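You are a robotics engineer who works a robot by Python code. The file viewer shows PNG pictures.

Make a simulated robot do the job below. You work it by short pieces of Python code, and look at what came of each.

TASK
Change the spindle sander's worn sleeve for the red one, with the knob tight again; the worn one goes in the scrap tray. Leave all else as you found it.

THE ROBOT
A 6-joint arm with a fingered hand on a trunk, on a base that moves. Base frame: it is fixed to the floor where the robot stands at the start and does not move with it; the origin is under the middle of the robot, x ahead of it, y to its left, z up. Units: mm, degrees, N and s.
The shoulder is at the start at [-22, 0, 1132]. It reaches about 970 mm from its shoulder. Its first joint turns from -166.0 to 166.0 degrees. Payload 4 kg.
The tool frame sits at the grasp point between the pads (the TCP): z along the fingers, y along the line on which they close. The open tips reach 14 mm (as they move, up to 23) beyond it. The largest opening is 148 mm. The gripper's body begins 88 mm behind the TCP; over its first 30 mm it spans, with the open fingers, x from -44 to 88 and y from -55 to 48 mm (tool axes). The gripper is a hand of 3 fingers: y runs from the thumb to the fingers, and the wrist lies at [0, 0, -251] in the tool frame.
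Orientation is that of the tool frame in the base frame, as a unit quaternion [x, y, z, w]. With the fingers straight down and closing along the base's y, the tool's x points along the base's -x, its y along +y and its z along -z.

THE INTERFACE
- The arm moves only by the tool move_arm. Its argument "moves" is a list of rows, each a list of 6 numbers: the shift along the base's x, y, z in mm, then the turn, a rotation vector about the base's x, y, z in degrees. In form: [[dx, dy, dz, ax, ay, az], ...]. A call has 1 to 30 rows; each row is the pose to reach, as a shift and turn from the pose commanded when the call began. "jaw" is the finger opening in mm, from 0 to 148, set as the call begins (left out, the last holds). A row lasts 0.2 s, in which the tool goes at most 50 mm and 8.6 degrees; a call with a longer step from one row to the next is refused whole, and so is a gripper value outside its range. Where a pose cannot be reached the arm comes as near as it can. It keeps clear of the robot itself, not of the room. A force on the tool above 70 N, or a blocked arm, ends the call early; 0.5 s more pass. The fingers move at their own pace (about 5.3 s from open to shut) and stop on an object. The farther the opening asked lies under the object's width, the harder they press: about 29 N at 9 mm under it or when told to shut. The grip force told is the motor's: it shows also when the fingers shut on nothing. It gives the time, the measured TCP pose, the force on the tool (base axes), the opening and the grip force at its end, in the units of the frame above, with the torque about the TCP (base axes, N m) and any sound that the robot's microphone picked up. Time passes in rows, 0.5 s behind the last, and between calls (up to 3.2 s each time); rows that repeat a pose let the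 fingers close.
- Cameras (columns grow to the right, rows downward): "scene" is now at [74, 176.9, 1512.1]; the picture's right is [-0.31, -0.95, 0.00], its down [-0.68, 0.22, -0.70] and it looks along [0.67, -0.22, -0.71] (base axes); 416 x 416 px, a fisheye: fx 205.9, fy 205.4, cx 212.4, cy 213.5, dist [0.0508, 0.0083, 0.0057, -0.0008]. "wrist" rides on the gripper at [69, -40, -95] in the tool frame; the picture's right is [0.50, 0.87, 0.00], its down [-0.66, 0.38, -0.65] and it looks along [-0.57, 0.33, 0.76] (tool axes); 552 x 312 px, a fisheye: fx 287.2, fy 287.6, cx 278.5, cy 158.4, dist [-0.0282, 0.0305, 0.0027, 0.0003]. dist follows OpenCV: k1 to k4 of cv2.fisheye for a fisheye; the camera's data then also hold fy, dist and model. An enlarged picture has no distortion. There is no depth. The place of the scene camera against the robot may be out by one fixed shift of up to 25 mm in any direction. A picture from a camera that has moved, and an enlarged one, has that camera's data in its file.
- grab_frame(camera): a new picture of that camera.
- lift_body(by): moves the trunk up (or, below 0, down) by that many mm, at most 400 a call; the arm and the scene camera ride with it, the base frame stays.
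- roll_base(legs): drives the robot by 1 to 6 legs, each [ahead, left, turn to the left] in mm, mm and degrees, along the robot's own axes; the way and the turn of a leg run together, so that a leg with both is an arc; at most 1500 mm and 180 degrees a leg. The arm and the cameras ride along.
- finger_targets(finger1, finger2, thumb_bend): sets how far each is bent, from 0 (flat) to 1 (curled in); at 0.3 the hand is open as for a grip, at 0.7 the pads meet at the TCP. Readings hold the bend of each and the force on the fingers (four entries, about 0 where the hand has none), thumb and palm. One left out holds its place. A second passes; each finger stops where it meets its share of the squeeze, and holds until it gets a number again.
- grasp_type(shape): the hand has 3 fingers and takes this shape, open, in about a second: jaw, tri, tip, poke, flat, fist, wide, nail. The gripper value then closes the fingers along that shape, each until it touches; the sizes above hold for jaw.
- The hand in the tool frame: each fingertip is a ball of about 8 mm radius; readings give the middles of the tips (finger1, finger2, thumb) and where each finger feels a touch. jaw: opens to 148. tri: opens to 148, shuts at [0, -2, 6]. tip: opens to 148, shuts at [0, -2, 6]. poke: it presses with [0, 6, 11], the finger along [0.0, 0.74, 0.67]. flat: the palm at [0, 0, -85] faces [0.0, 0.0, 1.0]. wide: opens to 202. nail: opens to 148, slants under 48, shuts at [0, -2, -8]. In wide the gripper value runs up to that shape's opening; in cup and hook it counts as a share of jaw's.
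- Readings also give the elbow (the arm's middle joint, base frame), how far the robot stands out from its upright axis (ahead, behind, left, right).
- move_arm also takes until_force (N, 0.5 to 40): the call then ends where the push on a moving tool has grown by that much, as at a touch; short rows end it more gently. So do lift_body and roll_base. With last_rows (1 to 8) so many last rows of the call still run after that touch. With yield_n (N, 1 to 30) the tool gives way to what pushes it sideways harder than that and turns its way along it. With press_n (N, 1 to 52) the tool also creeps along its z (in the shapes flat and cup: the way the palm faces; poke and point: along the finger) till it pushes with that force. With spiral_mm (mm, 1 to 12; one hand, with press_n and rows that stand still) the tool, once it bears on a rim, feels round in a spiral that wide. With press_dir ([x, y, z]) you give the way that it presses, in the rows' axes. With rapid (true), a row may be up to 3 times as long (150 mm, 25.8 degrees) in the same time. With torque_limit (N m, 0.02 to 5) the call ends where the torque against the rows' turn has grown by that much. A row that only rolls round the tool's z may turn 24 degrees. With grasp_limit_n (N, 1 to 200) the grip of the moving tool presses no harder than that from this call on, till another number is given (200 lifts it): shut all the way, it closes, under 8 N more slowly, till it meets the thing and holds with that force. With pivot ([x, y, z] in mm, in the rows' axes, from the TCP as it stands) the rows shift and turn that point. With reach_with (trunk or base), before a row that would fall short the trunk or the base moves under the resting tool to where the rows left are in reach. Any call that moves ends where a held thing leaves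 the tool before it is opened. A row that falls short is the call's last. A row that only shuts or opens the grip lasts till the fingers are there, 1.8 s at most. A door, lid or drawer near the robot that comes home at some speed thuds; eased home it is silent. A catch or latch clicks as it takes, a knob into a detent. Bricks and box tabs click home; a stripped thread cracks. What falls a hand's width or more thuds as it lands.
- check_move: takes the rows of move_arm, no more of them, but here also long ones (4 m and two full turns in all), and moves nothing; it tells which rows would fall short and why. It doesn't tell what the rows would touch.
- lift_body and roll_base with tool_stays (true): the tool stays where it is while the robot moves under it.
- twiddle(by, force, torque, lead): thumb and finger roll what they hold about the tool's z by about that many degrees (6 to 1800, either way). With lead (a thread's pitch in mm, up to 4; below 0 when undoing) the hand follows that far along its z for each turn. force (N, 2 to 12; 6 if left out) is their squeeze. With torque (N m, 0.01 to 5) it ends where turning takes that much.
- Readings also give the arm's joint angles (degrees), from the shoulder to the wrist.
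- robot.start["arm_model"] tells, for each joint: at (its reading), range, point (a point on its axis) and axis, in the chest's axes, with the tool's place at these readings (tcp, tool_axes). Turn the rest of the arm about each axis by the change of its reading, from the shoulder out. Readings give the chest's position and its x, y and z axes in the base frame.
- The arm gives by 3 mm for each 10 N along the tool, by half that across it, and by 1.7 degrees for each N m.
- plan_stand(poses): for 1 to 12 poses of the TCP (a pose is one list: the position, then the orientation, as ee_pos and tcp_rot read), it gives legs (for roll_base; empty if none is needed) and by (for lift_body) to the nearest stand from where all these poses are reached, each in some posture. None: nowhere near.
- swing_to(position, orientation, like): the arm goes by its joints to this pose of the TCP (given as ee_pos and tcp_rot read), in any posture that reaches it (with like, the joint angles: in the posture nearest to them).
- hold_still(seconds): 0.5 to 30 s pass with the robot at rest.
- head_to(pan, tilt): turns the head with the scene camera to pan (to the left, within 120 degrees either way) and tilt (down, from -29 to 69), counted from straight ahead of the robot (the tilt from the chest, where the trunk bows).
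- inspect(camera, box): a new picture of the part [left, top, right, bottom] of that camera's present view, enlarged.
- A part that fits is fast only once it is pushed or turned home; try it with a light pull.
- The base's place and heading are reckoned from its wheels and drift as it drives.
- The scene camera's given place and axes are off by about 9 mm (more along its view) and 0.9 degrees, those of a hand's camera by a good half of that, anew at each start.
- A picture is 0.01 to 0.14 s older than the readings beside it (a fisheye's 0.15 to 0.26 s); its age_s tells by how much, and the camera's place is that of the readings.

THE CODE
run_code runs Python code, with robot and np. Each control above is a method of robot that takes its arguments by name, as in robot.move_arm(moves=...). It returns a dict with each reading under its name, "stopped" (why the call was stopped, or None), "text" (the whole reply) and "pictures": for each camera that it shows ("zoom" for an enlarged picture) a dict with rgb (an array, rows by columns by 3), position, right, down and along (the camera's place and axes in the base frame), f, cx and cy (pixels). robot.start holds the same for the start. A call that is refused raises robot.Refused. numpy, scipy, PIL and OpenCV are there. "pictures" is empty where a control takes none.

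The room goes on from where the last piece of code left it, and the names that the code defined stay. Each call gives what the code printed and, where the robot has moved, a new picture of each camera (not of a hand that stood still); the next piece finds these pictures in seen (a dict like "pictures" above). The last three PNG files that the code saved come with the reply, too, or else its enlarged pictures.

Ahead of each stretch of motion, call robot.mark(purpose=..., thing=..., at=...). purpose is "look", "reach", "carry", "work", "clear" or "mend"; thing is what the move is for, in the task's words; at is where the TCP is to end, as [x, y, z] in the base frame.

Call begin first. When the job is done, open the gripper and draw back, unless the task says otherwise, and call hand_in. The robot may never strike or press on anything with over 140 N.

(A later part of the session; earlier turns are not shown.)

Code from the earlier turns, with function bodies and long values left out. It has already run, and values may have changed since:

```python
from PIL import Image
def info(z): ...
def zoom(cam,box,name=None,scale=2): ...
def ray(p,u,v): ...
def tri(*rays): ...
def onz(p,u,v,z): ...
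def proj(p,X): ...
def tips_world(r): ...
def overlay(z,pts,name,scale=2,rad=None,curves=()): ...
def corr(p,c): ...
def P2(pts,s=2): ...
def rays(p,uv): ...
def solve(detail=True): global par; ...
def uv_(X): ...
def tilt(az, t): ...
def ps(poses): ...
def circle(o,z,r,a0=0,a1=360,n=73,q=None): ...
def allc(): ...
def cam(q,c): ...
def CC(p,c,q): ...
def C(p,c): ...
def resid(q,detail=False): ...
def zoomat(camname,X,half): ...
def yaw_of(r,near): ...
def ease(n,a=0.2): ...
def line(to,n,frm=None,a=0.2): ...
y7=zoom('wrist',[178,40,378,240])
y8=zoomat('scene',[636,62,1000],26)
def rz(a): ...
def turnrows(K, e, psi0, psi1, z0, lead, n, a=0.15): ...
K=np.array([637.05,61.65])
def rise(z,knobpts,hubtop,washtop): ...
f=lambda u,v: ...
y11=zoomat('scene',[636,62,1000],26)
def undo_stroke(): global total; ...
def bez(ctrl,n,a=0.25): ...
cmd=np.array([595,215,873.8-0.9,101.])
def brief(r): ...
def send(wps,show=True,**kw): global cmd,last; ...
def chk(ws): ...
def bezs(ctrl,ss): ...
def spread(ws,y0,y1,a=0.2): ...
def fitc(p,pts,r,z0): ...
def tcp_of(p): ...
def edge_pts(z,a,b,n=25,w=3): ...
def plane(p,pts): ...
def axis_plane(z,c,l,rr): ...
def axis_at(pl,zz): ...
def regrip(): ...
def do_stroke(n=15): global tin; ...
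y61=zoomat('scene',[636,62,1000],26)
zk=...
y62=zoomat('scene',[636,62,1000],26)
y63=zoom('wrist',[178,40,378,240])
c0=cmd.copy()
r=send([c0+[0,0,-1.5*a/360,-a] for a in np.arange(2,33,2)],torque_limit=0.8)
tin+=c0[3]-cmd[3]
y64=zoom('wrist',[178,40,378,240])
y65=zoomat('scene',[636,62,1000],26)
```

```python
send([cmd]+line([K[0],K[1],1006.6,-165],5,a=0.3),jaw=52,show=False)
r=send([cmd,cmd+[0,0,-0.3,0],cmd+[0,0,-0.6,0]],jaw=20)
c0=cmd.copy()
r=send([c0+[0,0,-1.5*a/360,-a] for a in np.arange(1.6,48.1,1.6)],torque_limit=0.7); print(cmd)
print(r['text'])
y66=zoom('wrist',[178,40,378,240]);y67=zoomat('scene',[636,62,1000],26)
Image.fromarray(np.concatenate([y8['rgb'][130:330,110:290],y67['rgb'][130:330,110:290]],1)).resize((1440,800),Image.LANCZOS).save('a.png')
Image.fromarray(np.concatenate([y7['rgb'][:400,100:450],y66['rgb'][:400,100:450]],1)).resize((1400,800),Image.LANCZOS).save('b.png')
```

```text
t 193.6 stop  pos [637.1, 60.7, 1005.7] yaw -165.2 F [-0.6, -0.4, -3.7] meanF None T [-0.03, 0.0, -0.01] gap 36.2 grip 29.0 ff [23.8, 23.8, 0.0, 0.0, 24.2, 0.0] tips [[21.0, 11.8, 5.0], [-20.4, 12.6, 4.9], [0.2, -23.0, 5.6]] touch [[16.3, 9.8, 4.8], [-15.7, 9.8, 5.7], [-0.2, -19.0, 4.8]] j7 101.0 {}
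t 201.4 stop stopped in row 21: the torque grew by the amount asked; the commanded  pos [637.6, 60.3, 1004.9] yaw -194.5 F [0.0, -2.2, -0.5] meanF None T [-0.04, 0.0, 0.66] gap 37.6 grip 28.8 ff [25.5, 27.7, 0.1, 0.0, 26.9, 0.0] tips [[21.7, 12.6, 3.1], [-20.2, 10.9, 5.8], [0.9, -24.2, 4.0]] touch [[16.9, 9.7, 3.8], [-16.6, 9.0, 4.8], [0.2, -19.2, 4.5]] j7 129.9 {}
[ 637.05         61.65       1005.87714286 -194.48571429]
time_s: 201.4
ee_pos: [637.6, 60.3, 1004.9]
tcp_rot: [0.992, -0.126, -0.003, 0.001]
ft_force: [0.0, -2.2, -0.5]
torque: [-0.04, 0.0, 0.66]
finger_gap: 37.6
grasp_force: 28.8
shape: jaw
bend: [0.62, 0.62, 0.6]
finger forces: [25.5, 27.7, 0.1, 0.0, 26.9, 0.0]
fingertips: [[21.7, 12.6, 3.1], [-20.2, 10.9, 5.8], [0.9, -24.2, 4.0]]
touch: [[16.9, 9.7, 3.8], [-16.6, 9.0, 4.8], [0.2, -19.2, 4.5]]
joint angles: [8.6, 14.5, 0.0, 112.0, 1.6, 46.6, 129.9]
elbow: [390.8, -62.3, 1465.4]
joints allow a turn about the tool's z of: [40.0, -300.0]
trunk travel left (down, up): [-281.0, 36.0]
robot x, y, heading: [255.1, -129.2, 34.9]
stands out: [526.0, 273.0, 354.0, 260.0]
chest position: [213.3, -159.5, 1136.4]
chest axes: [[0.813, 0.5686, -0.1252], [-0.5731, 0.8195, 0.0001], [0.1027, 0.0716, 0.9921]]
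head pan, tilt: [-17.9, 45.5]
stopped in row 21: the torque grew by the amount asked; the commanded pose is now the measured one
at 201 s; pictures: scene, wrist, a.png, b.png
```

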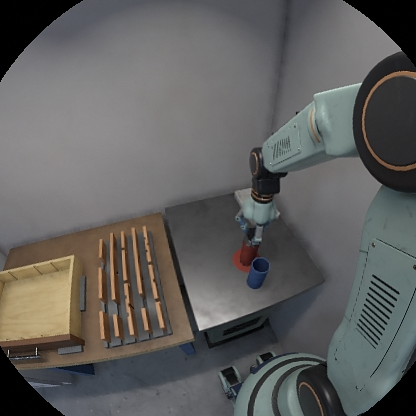

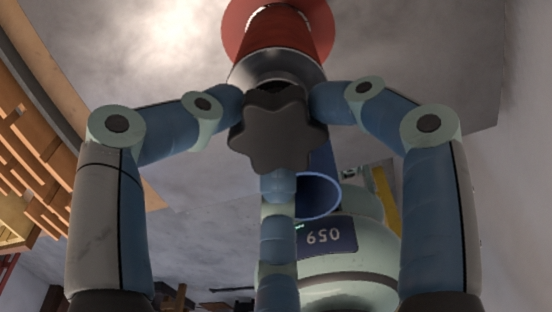

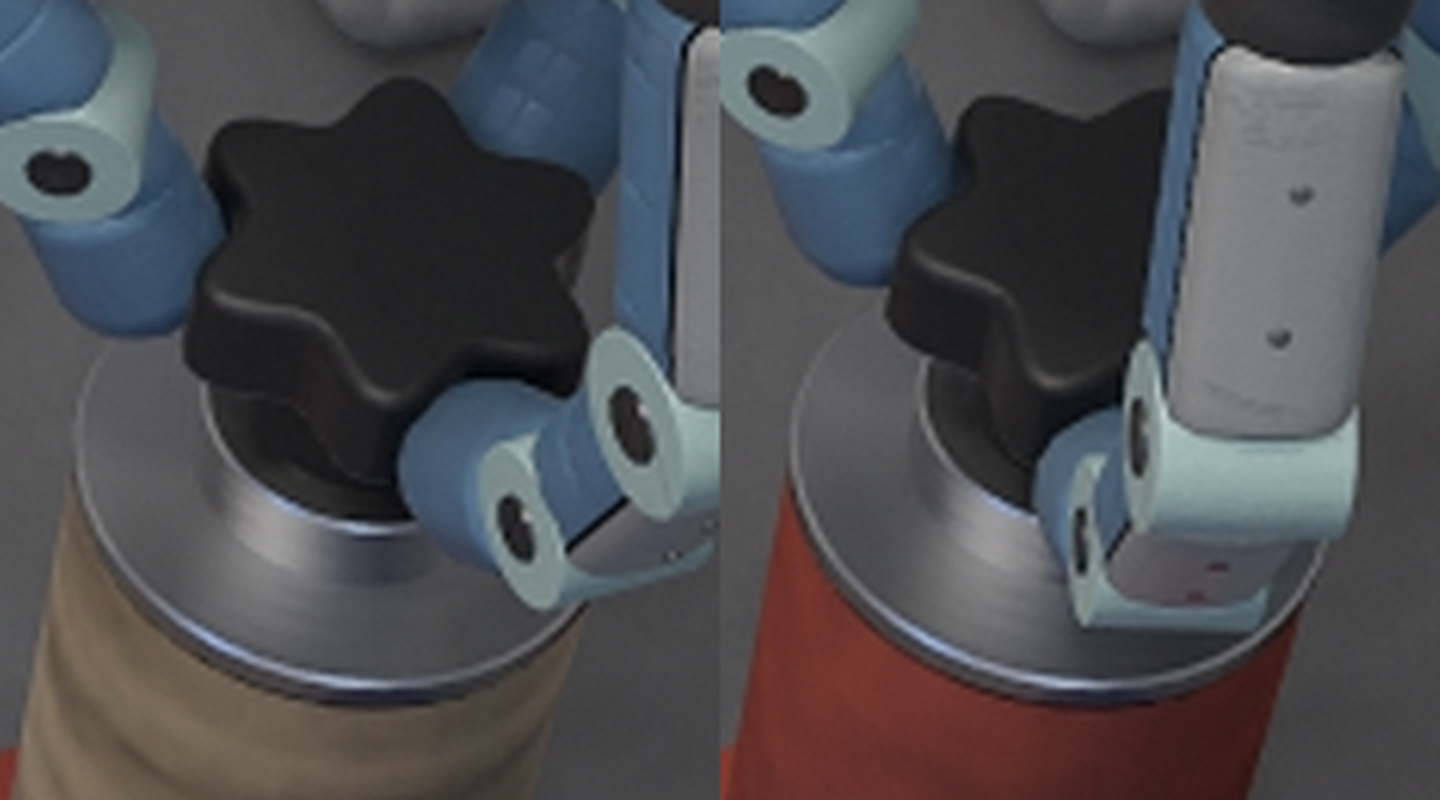

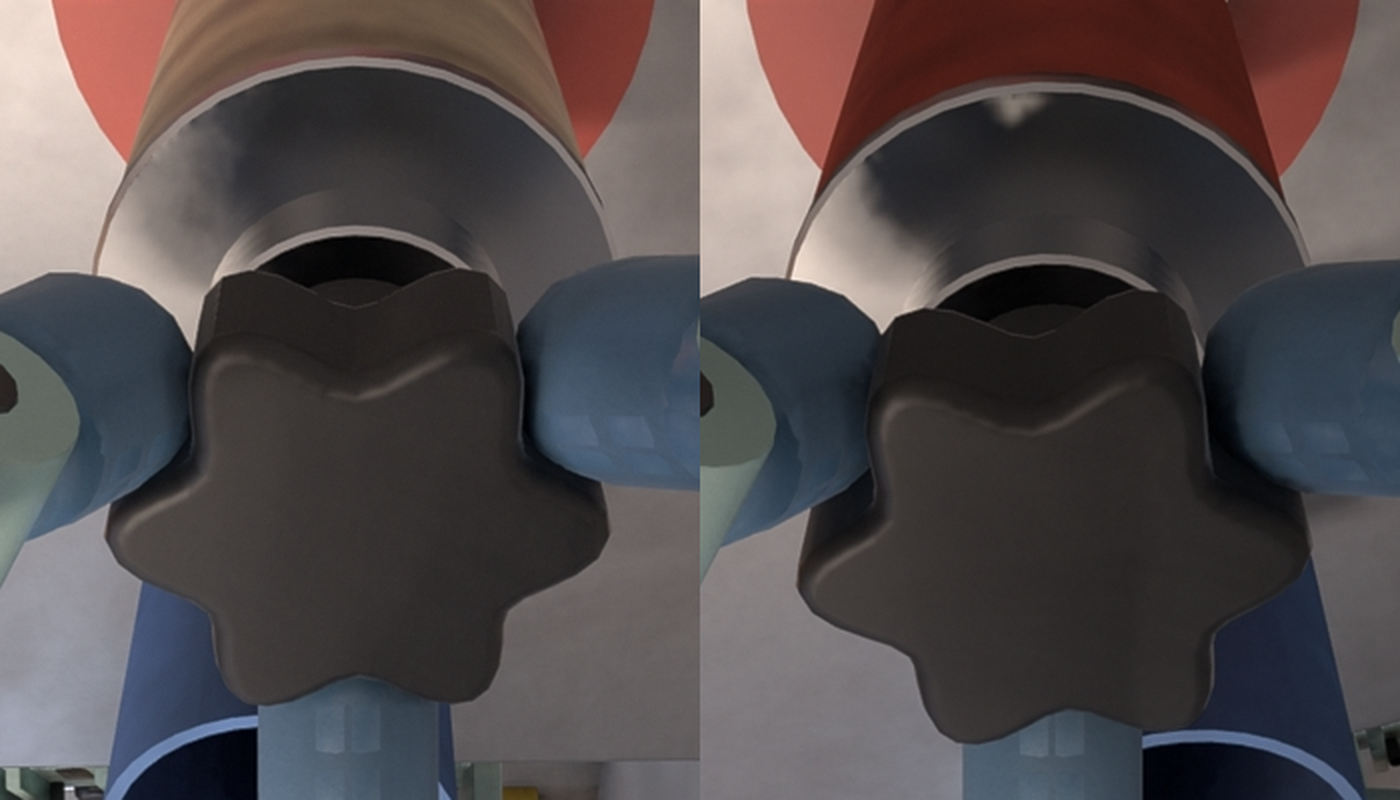

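```python
robot.mark(purpose='clear',thing='knob',at=[610,10,1200])
up=[cmd,cmd]+[cmd+[0,0,d,0] for d in(5,16,32)]
arc=bezs([up[-1],up[-1]+[0,0,90,0],[610,10,1200,cmd[3]]],[20,24,26,26,24,20,15,10,5])
r=send(up+arc,jaw=120)
f1=zoomat('scene',[620,50,930],34); f2=zoomat('scene',[900,60,890],32)
overlay(C(f1,'n'),[],'a.png',curves=[circle('b','zs','rs'),circle('b','zt','rs')]);overlay(f2,[],'b.png')
f3=zoomat('scene',[636,62,1000],26)
Image.fromarray(np.concatenate([y8['rgb'][130:330,110:290],f3['rgb'][130:330,110:290]],1)).resize((1440,800),Image.LANCZOS).save('c.png')
```

```text
t 206.7 stop  pos [610.2, 8.5, 1197.4] yaw -195.5 F [0.2, 0.1, 0.9] meanF None T [0.01, -0.01, -0.01] gap 116.0 grip 0.1 ff [0.0, 0.1, 0.0, 0.0, 0.0, 0.0] tips [[57.4, 34.1, 6.4], [-58.7, 34.4, 6.2], [-0.2, -67.7, 6.1]] touch None j7 125.5 {}
at 207 s; pictures: scene, wrist, a.png, b.png, c.png
```

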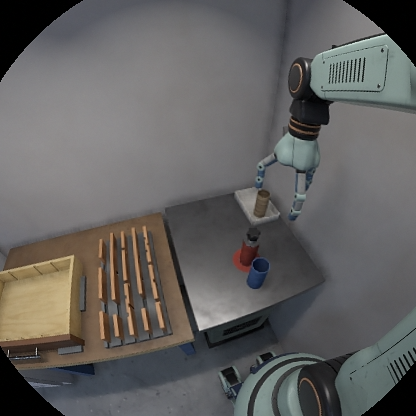

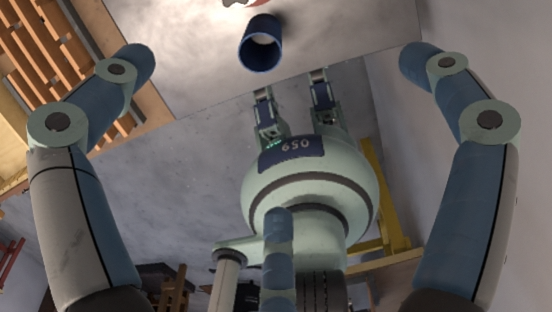

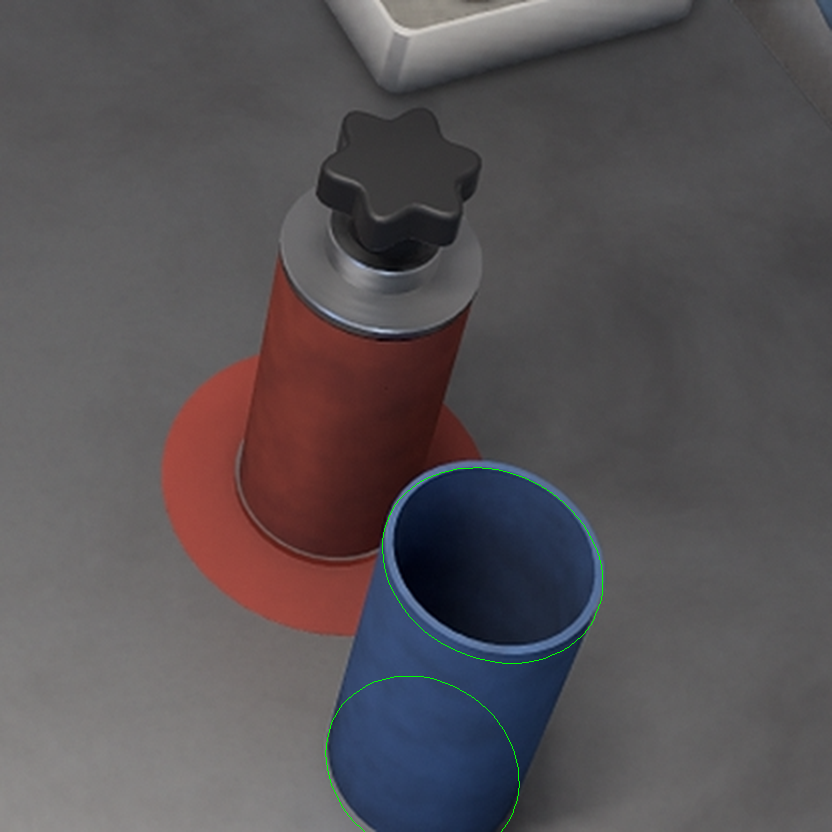

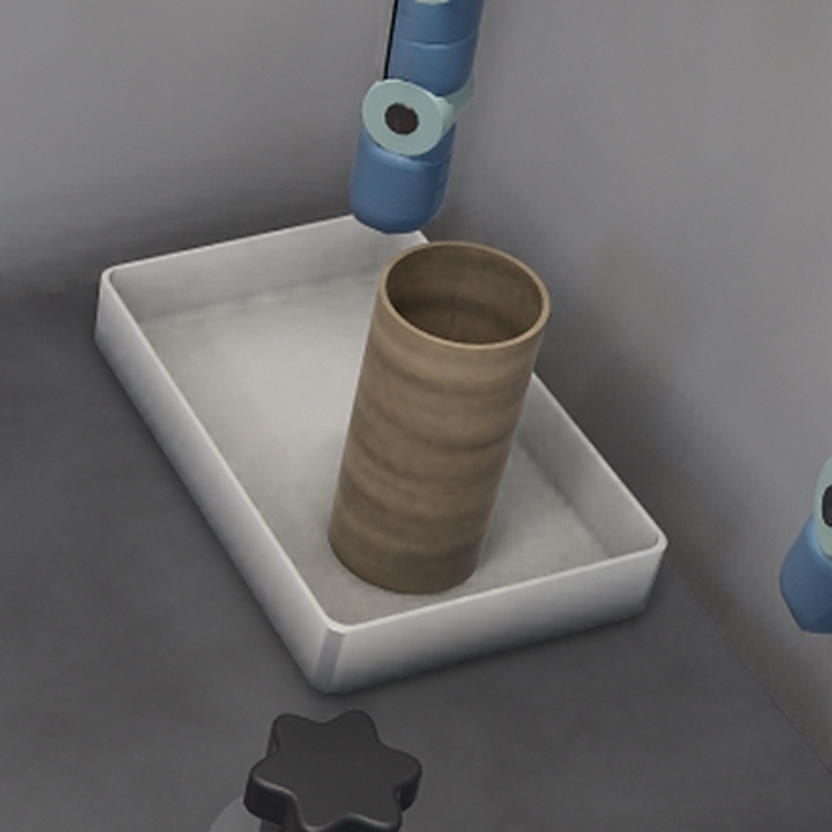

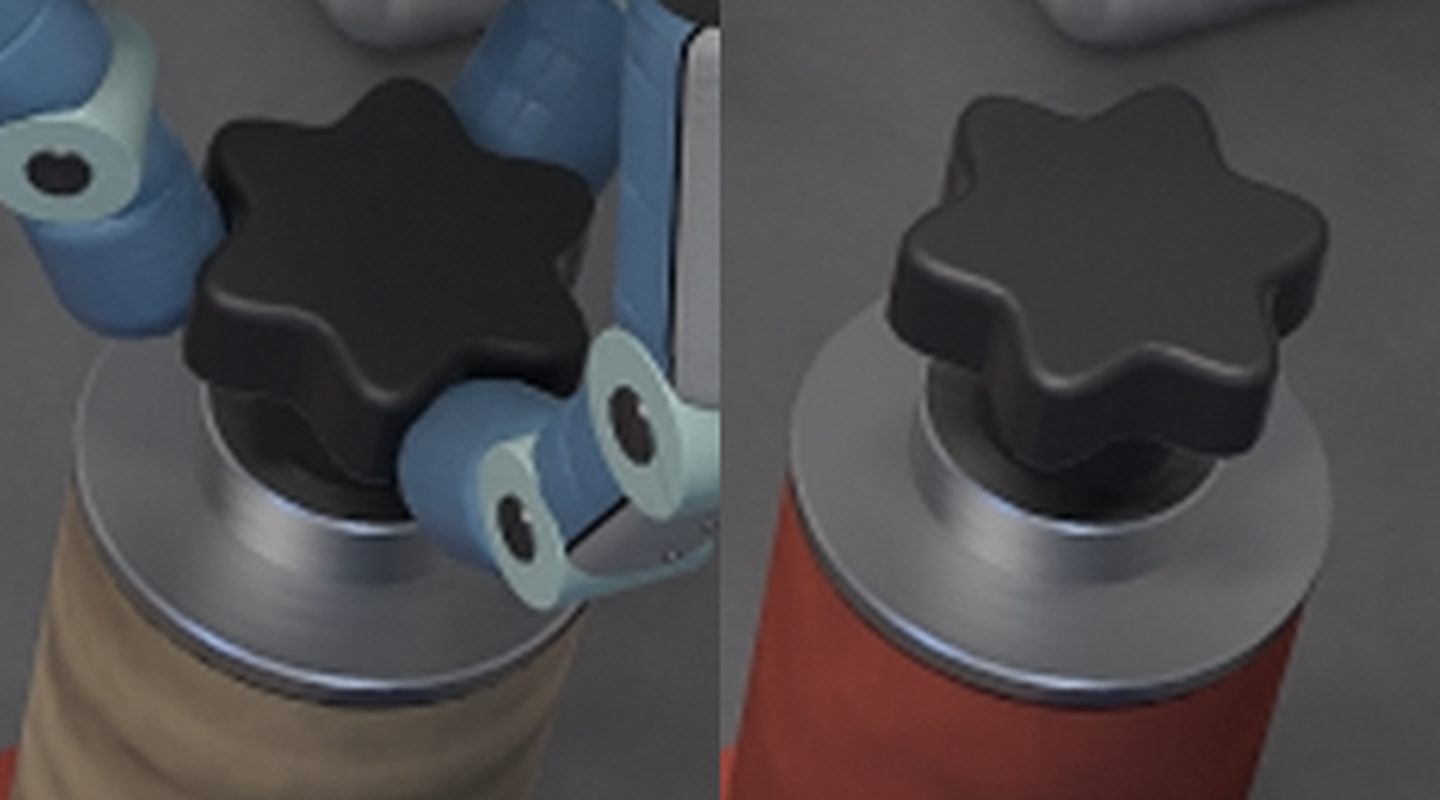

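Request:
hand_in()

```text
Handed in.
```

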